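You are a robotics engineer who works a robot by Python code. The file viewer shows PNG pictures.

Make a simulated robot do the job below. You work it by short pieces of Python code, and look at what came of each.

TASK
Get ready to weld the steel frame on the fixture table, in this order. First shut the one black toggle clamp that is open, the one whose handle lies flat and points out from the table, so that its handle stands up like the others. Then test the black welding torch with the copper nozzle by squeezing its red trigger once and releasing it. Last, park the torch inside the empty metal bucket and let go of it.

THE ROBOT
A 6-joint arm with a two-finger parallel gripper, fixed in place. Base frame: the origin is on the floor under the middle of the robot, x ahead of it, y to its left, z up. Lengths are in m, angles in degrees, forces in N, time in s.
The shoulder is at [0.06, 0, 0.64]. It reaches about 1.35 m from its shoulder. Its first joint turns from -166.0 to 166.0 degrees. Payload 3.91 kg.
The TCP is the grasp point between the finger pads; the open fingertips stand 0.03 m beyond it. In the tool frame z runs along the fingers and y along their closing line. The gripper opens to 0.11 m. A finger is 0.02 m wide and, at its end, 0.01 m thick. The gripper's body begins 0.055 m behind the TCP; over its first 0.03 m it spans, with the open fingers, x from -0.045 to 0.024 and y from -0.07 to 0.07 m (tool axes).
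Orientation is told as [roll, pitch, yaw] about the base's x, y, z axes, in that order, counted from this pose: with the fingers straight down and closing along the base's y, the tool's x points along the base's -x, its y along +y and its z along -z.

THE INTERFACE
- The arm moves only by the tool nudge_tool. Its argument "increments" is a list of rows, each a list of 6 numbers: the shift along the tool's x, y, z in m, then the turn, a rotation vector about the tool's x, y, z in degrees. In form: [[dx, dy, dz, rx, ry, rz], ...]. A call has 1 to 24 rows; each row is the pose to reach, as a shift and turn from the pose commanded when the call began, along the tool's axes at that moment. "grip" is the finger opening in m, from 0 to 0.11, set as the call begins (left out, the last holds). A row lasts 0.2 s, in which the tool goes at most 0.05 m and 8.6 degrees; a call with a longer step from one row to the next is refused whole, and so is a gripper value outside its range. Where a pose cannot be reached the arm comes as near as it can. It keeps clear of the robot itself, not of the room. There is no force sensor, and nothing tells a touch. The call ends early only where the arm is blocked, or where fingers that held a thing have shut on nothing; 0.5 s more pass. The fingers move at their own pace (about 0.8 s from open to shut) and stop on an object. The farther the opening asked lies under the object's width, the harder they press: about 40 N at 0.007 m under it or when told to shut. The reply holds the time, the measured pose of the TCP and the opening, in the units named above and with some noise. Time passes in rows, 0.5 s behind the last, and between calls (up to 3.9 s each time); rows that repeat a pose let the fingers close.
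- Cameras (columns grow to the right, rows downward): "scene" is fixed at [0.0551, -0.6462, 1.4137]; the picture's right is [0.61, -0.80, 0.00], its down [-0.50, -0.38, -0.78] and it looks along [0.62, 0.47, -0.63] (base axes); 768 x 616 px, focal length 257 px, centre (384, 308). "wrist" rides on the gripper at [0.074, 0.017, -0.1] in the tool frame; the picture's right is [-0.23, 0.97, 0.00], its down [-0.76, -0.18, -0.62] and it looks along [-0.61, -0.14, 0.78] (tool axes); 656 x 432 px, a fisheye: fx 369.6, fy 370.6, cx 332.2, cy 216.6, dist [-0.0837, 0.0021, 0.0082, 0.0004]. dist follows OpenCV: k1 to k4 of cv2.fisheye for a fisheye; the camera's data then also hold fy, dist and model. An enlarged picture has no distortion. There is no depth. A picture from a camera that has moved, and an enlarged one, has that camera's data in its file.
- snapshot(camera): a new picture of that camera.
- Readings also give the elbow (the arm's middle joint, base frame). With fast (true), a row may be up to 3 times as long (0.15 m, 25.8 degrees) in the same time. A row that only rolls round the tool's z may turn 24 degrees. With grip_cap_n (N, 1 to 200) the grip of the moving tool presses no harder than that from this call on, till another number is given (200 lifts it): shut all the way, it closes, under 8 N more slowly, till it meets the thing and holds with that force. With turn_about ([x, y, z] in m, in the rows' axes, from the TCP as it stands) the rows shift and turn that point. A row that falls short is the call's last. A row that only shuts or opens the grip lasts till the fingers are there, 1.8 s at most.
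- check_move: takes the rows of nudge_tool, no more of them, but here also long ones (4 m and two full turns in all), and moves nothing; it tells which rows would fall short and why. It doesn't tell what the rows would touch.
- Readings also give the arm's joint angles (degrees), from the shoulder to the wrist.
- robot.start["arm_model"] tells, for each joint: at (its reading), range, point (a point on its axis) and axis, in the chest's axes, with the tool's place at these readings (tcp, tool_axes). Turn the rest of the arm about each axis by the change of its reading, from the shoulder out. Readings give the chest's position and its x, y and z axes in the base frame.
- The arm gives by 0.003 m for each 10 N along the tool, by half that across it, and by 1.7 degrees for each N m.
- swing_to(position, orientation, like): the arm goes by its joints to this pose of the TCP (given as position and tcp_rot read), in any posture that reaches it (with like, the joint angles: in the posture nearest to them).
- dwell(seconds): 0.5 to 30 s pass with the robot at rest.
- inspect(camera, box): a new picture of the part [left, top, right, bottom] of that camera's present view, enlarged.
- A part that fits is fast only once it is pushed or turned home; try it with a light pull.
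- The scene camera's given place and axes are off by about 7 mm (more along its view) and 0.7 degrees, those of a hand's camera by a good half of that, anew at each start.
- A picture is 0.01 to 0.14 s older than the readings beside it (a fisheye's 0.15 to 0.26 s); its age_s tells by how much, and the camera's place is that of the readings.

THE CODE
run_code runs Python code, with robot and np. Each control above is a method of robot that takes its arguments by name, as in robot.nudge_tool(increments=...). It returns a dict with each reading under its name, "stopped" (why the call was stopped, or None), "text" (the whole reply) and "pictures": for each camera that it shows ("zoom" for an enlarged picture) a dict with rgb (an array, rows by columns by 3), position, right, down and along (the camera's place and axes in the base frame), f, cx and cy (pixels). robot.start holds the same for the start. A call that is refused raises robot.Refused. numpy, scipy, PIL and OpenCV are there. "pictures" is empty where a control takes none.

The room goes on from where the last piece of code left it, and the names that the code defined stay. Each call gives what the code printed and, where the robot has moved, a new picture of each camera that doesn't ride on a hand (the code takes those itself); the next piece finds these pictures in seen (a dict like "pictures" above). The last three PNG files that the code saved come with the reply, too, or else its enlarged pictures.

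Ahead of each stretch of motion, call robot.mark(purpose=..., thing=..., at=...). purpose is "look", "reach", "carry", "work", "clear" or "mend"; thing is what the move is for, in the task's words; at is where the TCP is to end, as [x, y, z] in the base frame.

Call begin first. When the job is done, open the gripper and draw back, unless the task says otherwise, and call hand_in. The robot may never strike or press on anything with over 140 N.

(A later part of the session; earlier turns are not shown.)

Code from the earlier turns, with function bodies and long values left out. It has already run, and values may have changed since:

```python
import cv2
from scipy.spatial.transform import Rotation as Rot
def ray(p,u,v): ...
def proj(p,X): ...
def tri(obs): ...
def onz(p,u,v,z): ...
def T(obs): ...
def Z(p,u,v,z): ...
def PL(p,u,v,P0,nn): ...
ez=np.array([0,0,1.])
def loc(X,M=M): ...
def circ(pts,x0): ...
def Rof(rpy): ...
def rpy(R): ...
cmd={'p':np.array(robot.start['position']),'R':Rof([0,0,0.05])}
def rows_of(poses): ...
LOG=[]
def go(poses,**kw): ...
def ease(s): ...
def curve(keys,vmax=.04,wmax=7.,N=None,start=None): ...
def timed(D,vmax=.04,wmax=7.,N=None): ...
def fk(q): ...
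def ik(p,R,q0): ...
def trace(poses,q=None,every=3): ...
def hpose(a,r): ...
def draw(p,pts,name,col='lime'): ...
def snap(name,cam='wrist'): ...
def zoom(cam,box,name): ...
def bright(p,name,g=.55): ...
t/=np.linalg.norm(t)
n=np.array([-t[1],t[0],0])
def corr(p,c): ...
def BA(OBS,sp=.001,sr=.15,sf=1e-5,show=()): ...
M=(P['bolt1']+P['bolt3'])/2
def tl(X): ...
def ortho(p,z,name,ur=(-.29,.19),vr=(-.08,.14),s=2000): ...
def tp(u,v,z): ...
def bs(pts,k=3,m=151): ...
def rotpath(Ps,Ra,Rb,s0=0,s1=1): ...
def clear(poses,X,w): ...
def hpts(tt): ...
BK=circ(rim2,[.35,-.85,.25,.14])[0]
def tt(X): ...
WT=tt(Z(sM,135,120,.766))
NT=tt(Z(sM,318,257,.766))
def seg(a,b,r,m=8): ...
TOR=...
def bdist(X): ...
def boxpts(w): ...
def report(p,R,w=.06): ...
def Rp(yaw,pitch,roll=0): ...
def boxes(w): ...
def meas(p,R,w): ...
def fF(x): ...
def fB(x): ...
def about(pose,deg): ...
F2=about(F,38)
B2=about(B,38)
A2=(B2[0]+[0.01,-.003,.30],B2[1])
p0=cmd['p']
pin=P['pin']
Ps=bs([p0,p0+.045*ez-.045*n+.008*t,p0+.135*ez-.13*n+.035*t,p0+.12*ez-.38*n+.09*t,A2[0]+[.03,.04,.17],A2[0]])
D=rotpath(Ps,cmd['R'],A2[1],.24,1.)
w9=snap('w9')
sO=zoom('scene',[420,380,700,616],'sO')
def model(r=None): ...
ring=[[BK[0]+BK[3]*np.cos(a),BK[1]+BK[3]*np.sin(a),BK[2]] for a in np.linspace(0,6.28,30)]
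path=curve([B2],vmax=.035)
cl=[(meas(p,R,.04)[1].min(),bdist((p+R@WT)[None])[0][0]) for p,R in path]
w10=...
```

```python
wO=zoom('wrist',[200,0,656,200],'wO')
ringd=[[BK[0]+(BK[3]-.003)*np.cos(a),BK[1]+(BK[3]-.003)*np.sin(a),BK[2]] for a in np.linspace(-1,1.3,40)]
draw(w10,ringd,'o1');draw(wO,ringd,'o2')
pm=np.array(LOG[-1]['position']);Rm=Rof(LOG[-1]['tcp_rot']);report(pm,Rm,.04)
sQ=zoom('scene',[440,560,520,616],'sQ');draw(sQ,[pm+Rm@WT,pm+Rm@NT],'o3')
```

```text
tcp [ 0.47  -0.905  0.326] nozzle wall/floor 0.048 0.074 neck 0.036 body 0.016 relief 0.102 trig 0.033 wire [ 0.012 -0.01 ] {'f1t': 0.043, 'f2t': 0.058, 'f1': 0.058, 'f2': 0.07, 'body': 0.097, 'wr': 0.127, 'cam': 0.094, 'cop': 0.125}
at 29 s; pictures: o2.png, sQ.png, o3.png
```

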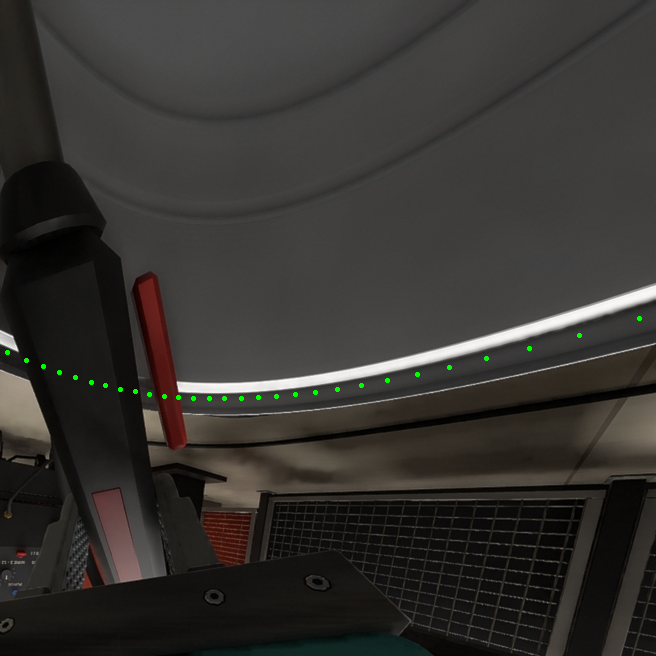

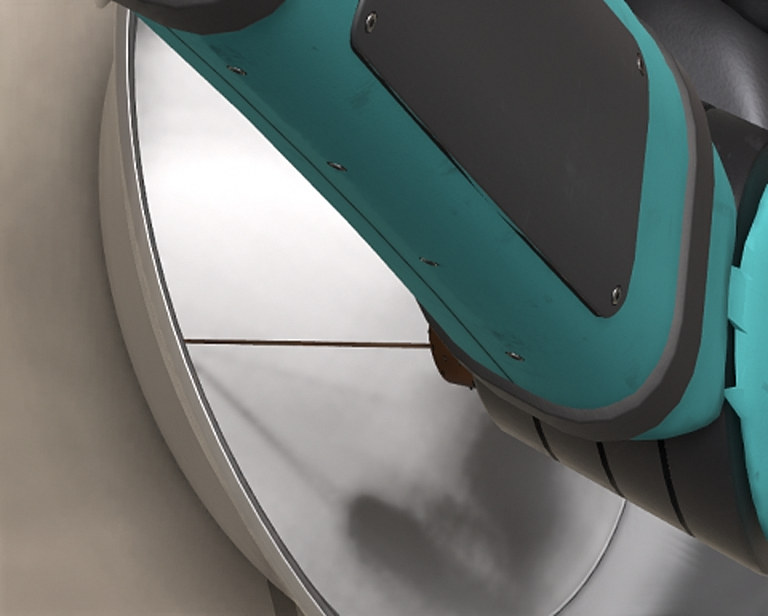

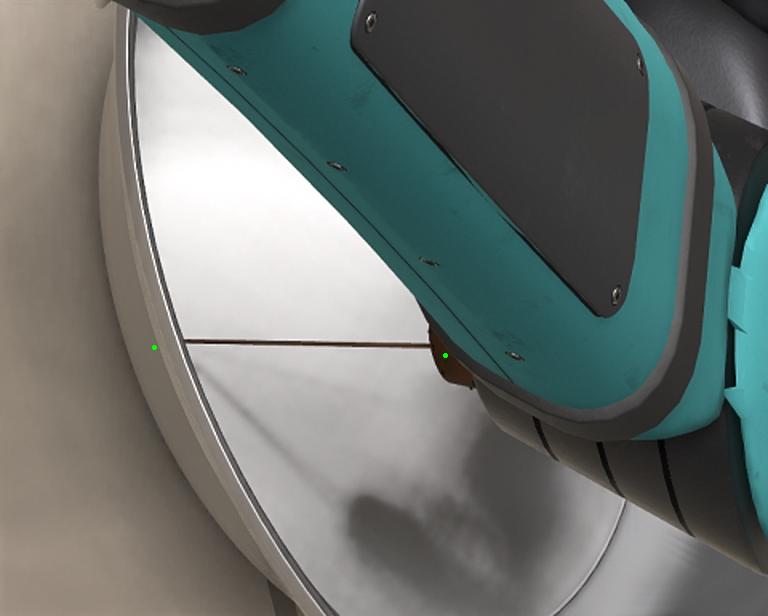

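```python
full=curve([F2],vmax=.016,N=9);print(np.round([meas(p,R,.04)[1].min() for p,R in full],3))
r=go(full[:3])
sR=zoom('scene',[440,560,520,616],'sR');w11=snap('w11')
def shift(a,b,box):
    l,tp_,rr,bb=box;g=lambda p:cv2.cvtColor(p['rgb'],cv2.COLOR_RGB2GRAY)
    m=cv2.matchTemplate(g(b)[tp_-25:bb+25,l-25:rr+25],g(a)[tp_:bb,l:rr],cv2.TM_CCOEFF_NORMED);y,x=np.unravel_index(m.argmax(),m.shape);return np.array([x-25,y-25])
s1=shift(sQ,sR,(100,400,280,590));s2=shift(w10,w11,(290,125,355,200));print(s1,s2)
ang=np.degrees(Rot.from_matrix(Rof(r['tcp_rot'])@cmd['R'].T).magnitude())
if np.abs(s1).max()<=3 and np.abs(s2).max()<=2 and ang<1 and np.linalg.norm(np.array(r['position'])-cmd['p'])<.005:
    r=go(full[3:])
    w12=snap('w12');sS=zoom('scene',[420,430,640,616],'sS');draw(sS,np.r_[model(),ring],'o')
    report(np.array(r['position']),Rof(r['tcp_rot']),.054)
```

```text
[0.015 0.015 0.015 0.014 0.012 0.01  0.007 0.004 0.003]
time_s: 30.2
position: [0.4592, -0.8993, 0.3012]
tcp_rot: [-25.6, -49.8, 15.6]
gripper_width: 0.0377
joint angles: [74.3, 63.2, 0.0, 84.5, 95.2, 43.7, -159.8]
elbow: [0.2076, -0.5295, 0.865]
joints allow a turn about the tool's z of: [330.0, -10.0]
chest position: [0.0629, -0.0052, 0.6396]
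chest axes: [[1.0, 0.0, -0.0028], [0.0, 1.0, 0.0061], [0.0028, -0.0061, 1.0]]
cmd [ 0.4608 -0.8991  0.3018] [-25.7422 -49.7707  15.7586] err [-0.0016 -0.0002 -0.0006] [ 0.0963 -0.0034 -0.05  ]
[0 0] [0 0]
time_s: 31.7
position: [0.4346, -0.883, 0.2458]
tcp_rot: [-22.5, -47.8, 13.1]
gripper_width: 0.0377
joint angles: [75.3, 66.2, 0.0, 85.1, 95.0, 42.6, -162.1]
elbow: [0.2027, -0.5429, 0.8384]
joints allow a turn about the tool's z of: [330.0, -10.0]
chest position: [0.0627, -0.0051, 0.6396]
chest axes: [[1.0, -0.0002, -0.0025], [0.0002, 1.0, 0.0059], [0.0025, -0.0059, 1.0]]
cmd [ 0.4353 -0.8835  0.243 ] [-22.1076 -47.3619  13.    ] err [-0.0007  0.0005  0.0028] [-0.1589 -0.4866 -0.1897]
tcp [ 0.435 -0.883  0.246] nozzle wall/floor 0.009 0.004 neck 0.043 body 0.006 relief 0.016 trig 0.053 wire [-0.094 -0.073] {'f1t': 0.025, 'f2t': 0.014, 'f1': 0.041, 'f2': 0.031, 'body': 0.058, 'wr': 0.053, 'cam': 0.034, 'cop': 0.064}
at 32 s; pictures: scene, w12.png, sS.png, o.png
```

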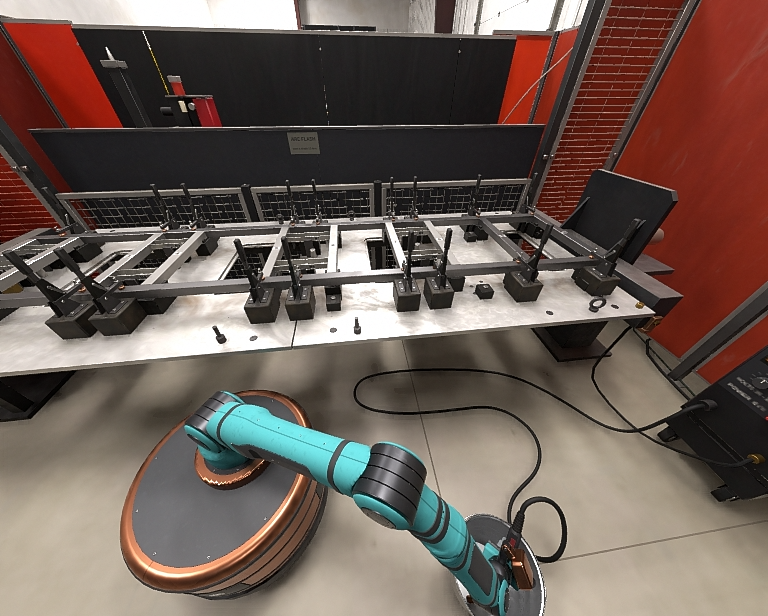

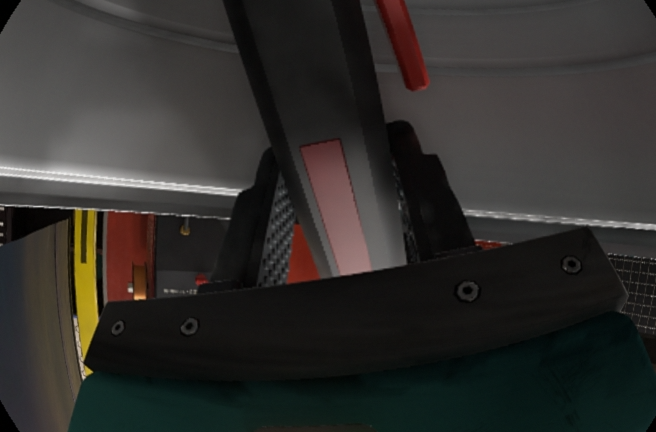

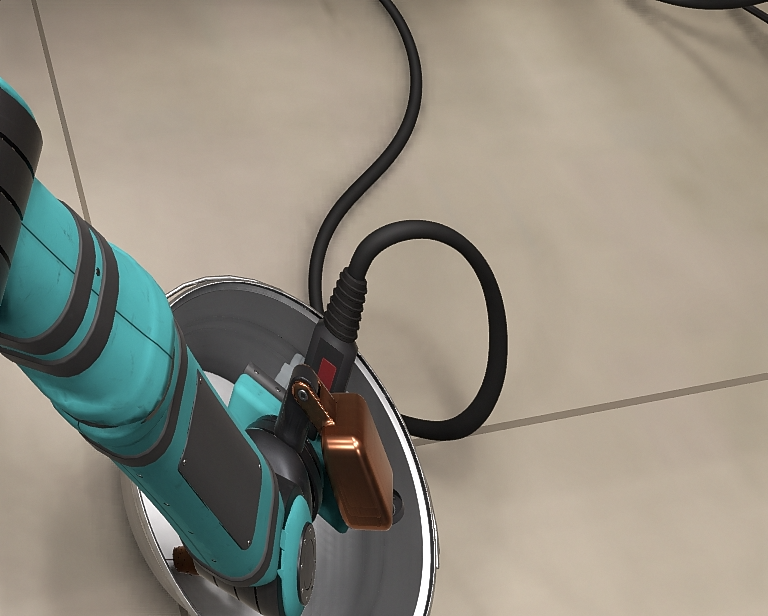

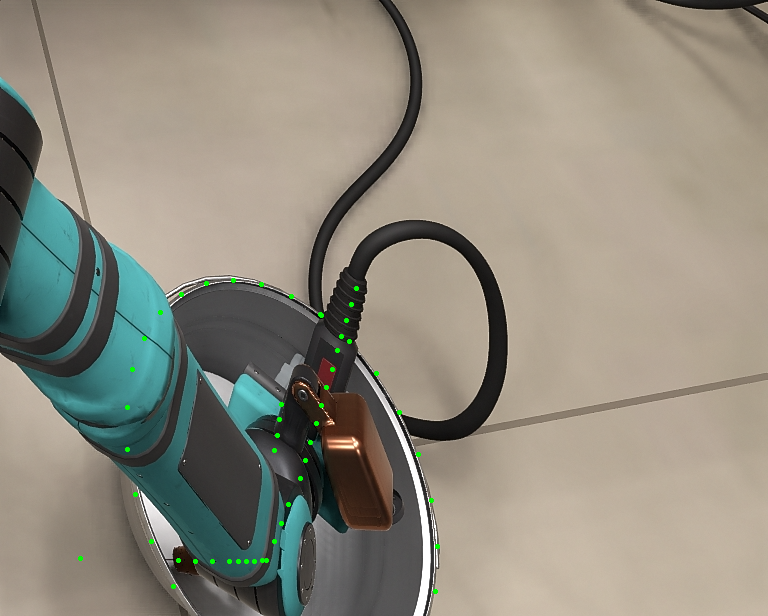

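```python
F3=(F2[0]+[0,0,-.004],F2[1])
r=go([F3])
robot.mark(purpose='clear',thing='black welding torch',at=(F3[0]+[-.07,.03,.30]).tolist())
r=go([F3],grip=.058)
w13=snap('w13');sT=zoom('scene',[420,430,640,616],'sT')
```

```text
time_s: 32.3
position: [0.4334, -0.8824, 0.2418]
tcp_rot: [-22.7, -48.2, 13.2]
gripper_width: 0.0377
joint angles: [75.4, 66.6, 0.0, 85.0, 95.3, 42.9, -162.5]
elbow: [0.1992, -0.5457, 0.8318]
joints allow a turn about the tool's z of: [330.0, -10.0]
chest position: [0.0626, -0.005, 0.6396]
chest axes: [[1.0, -0.0002, -0.0025], [0.0002, 1.0, 0.0058], [0.0025, -0.0058, 1.0]]
cmd [ 0.4353 -0.8835  0.239 ] [-22.1076 -47.3619  13.    ] err [-0.0019  0.0011  0.0028] [-0.1977 -0.9065 -0.2387]
time_s: 33.5
position: [0.4351, -0.8826, 0.2401]
tcp_rot: [-22.0, -47.3, 12.8]
gripper_width: 0.0578
joint angles: [75.3, 66.6, 0.0, 84.8, 94.6, 42.2, -161.7]
elbow: [0.202, -0.5446, 0.8326]
joints allow a turn about the tool's z of: [330.0, -10.0]
chest position: [0.0627, -0.0048, 0.6396]
chest axes: [[1.0, 0.0, -0.0024], [0.0, 1.0, 0.0055], [0.0024, -0.0055, 1.0]]
cmd [ 0.4353 -0.8835  0.239 ] [-22.1076 -47.3619  13.    ] err [-0.0002  0.0009  0.0011] [ 0.0573  0.0766 -0.1209]
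at 34 s; pictures: scene, w13.png, sT.png
```

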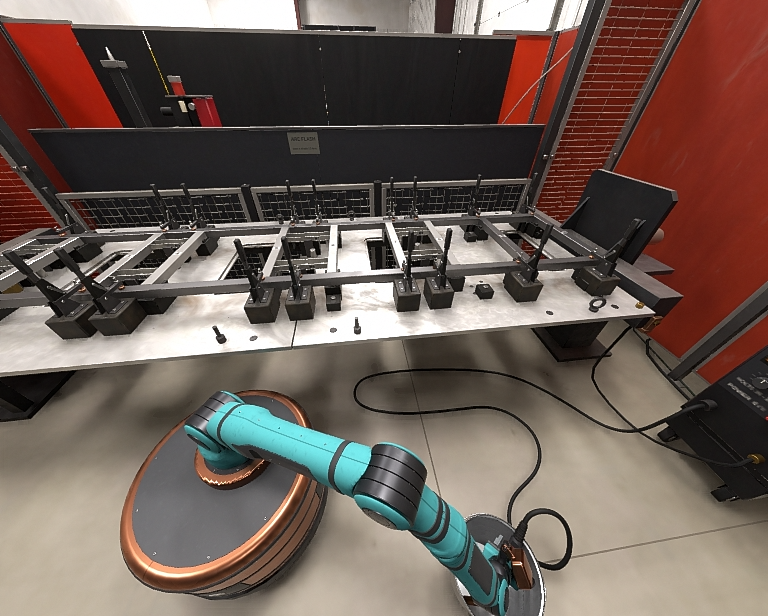

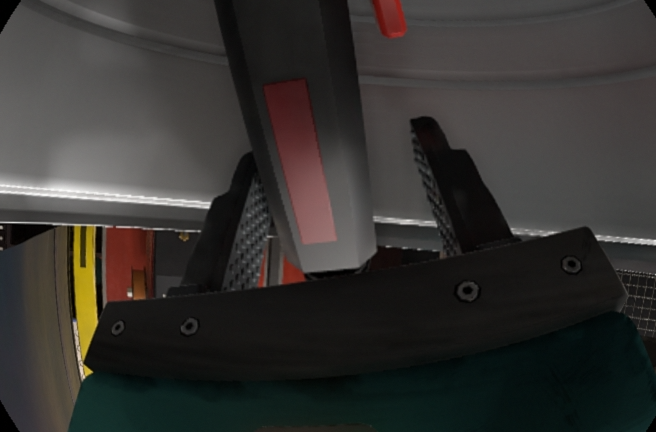

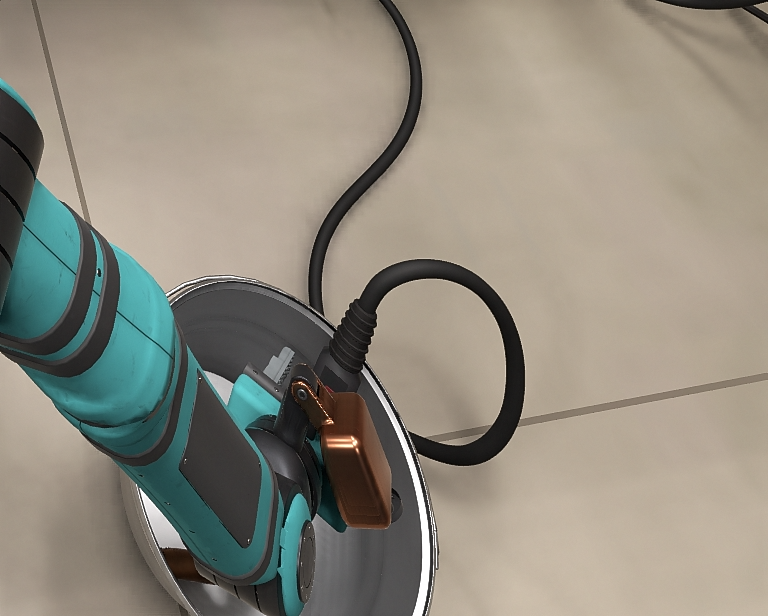

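```python
p0,R=cmd['p'],cmd['R'];d=-.85*R[:,2]-.5*R[:,0];print(d)
E=p0+[-.07,.03,.30]
Ps=bs([p0,p0+.06*d,p0+.10*d+[0,0,.06],E])
path=timed([(p,R) for p in Ps],vmax=.032)
cl=[meas(p,R,.058)[3] for p in Ps[::5]];mn={k:round(min(c[k] for c in cl),3) for k in cl[0]};print(len(path),mn);trace(path,every=4)
if min(mn.values())>.005 and mn['cam']>.02:
    robot.mark(purpose='clear',thing='black welding torch',at=E.tolist())
    r=go(path)
    sU=zoom('scene',[420,430,640,616],'sU');sV=zoom('scene',[340,200,580,350],'sV')
```

```text
[-0.3064  0.2576  0.9013]
12 {'f1t': np.float64(0.023), 'f2t': np.float64(0.012), 'f1': np.float64(0.039), 'f2': np.float64(0.027), 'body': np.float64(0.054), 'wr': np.float64(0.049), 'cam': np.float64(0.029), 'cop': np.float64(0.06)}
0 [ 0.432 -0.881  0.249] [  75.   66.    0.   85.   94.   42. -161.] elbow [ 0.2  -0.54  0.84] wrist [ 0.28 -0.84  0.38]
4 [ 0.407 -0.864  0.358] [  77.   56.   -0.   93.   90.   43. -157.] elbow [ 0.18 -0.51  0.93] wrist [ 0.25 -0.82  0.49]
8 [ 0.38  -0.856  0.479] [  78.   46.    0.   97.   82.   44. -149.] elbow [ 0.15 -0.45  1.02] wrist [ 0.23 -0.81  0.61]
11 [ 0.365 -0.854  0.539] [  79.   42.    0.   97.   78.   45. -144.] elbow [ 0.14 -0.42  1.05] wrist [ 0.21 -0.81  0.67]
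time_s: 37.4
position: [0.364, -0.8515, 0.5397]
tcp_rot: [-22.0, -47.3, 12.8]
gripper_width: 0.0578
joint angles: [79.5, 41.1, 0.0, 97.9, 78.3, 45.4, -144.1]
elbow: [0.1371, -0.4152, 1.0562]
joints allow a turn about the tool's z of: [310.0, -30.0]
chest position: [0.0618, -0.0027, 0.6393]
chest axes: [[1.0, 0.0, -0.0019], [0.0, 1.0, 0.0047], [0.0019, -0.0047, 1.0]]
cmd [ 0.3653 -0.8535  0.539 ] [-22.1076 -47.3619  13.    ] err [-0.0013  0.002   0.0007] [ 0.0573  0.0766 -0.1209]
at 37 s; pictures: scene, sU.png, sV.png
```

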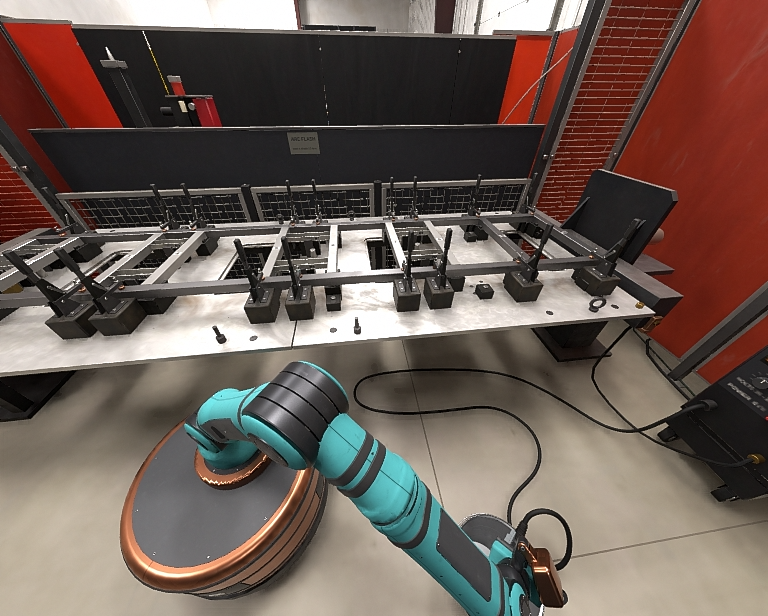

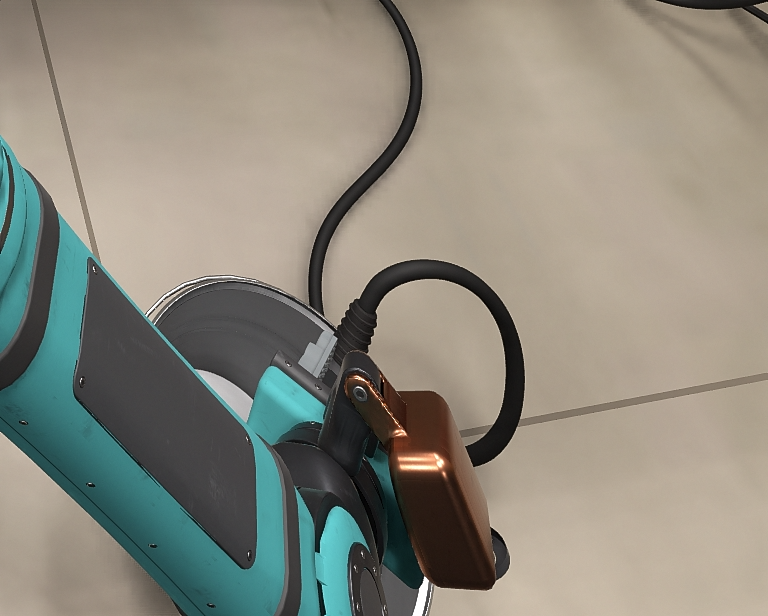

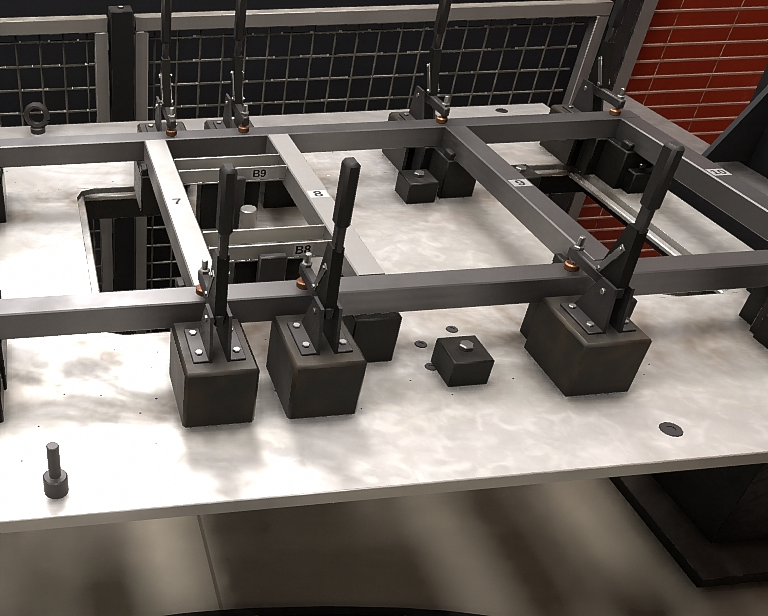

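Request:
hand_in()

```text
Handed in.
```

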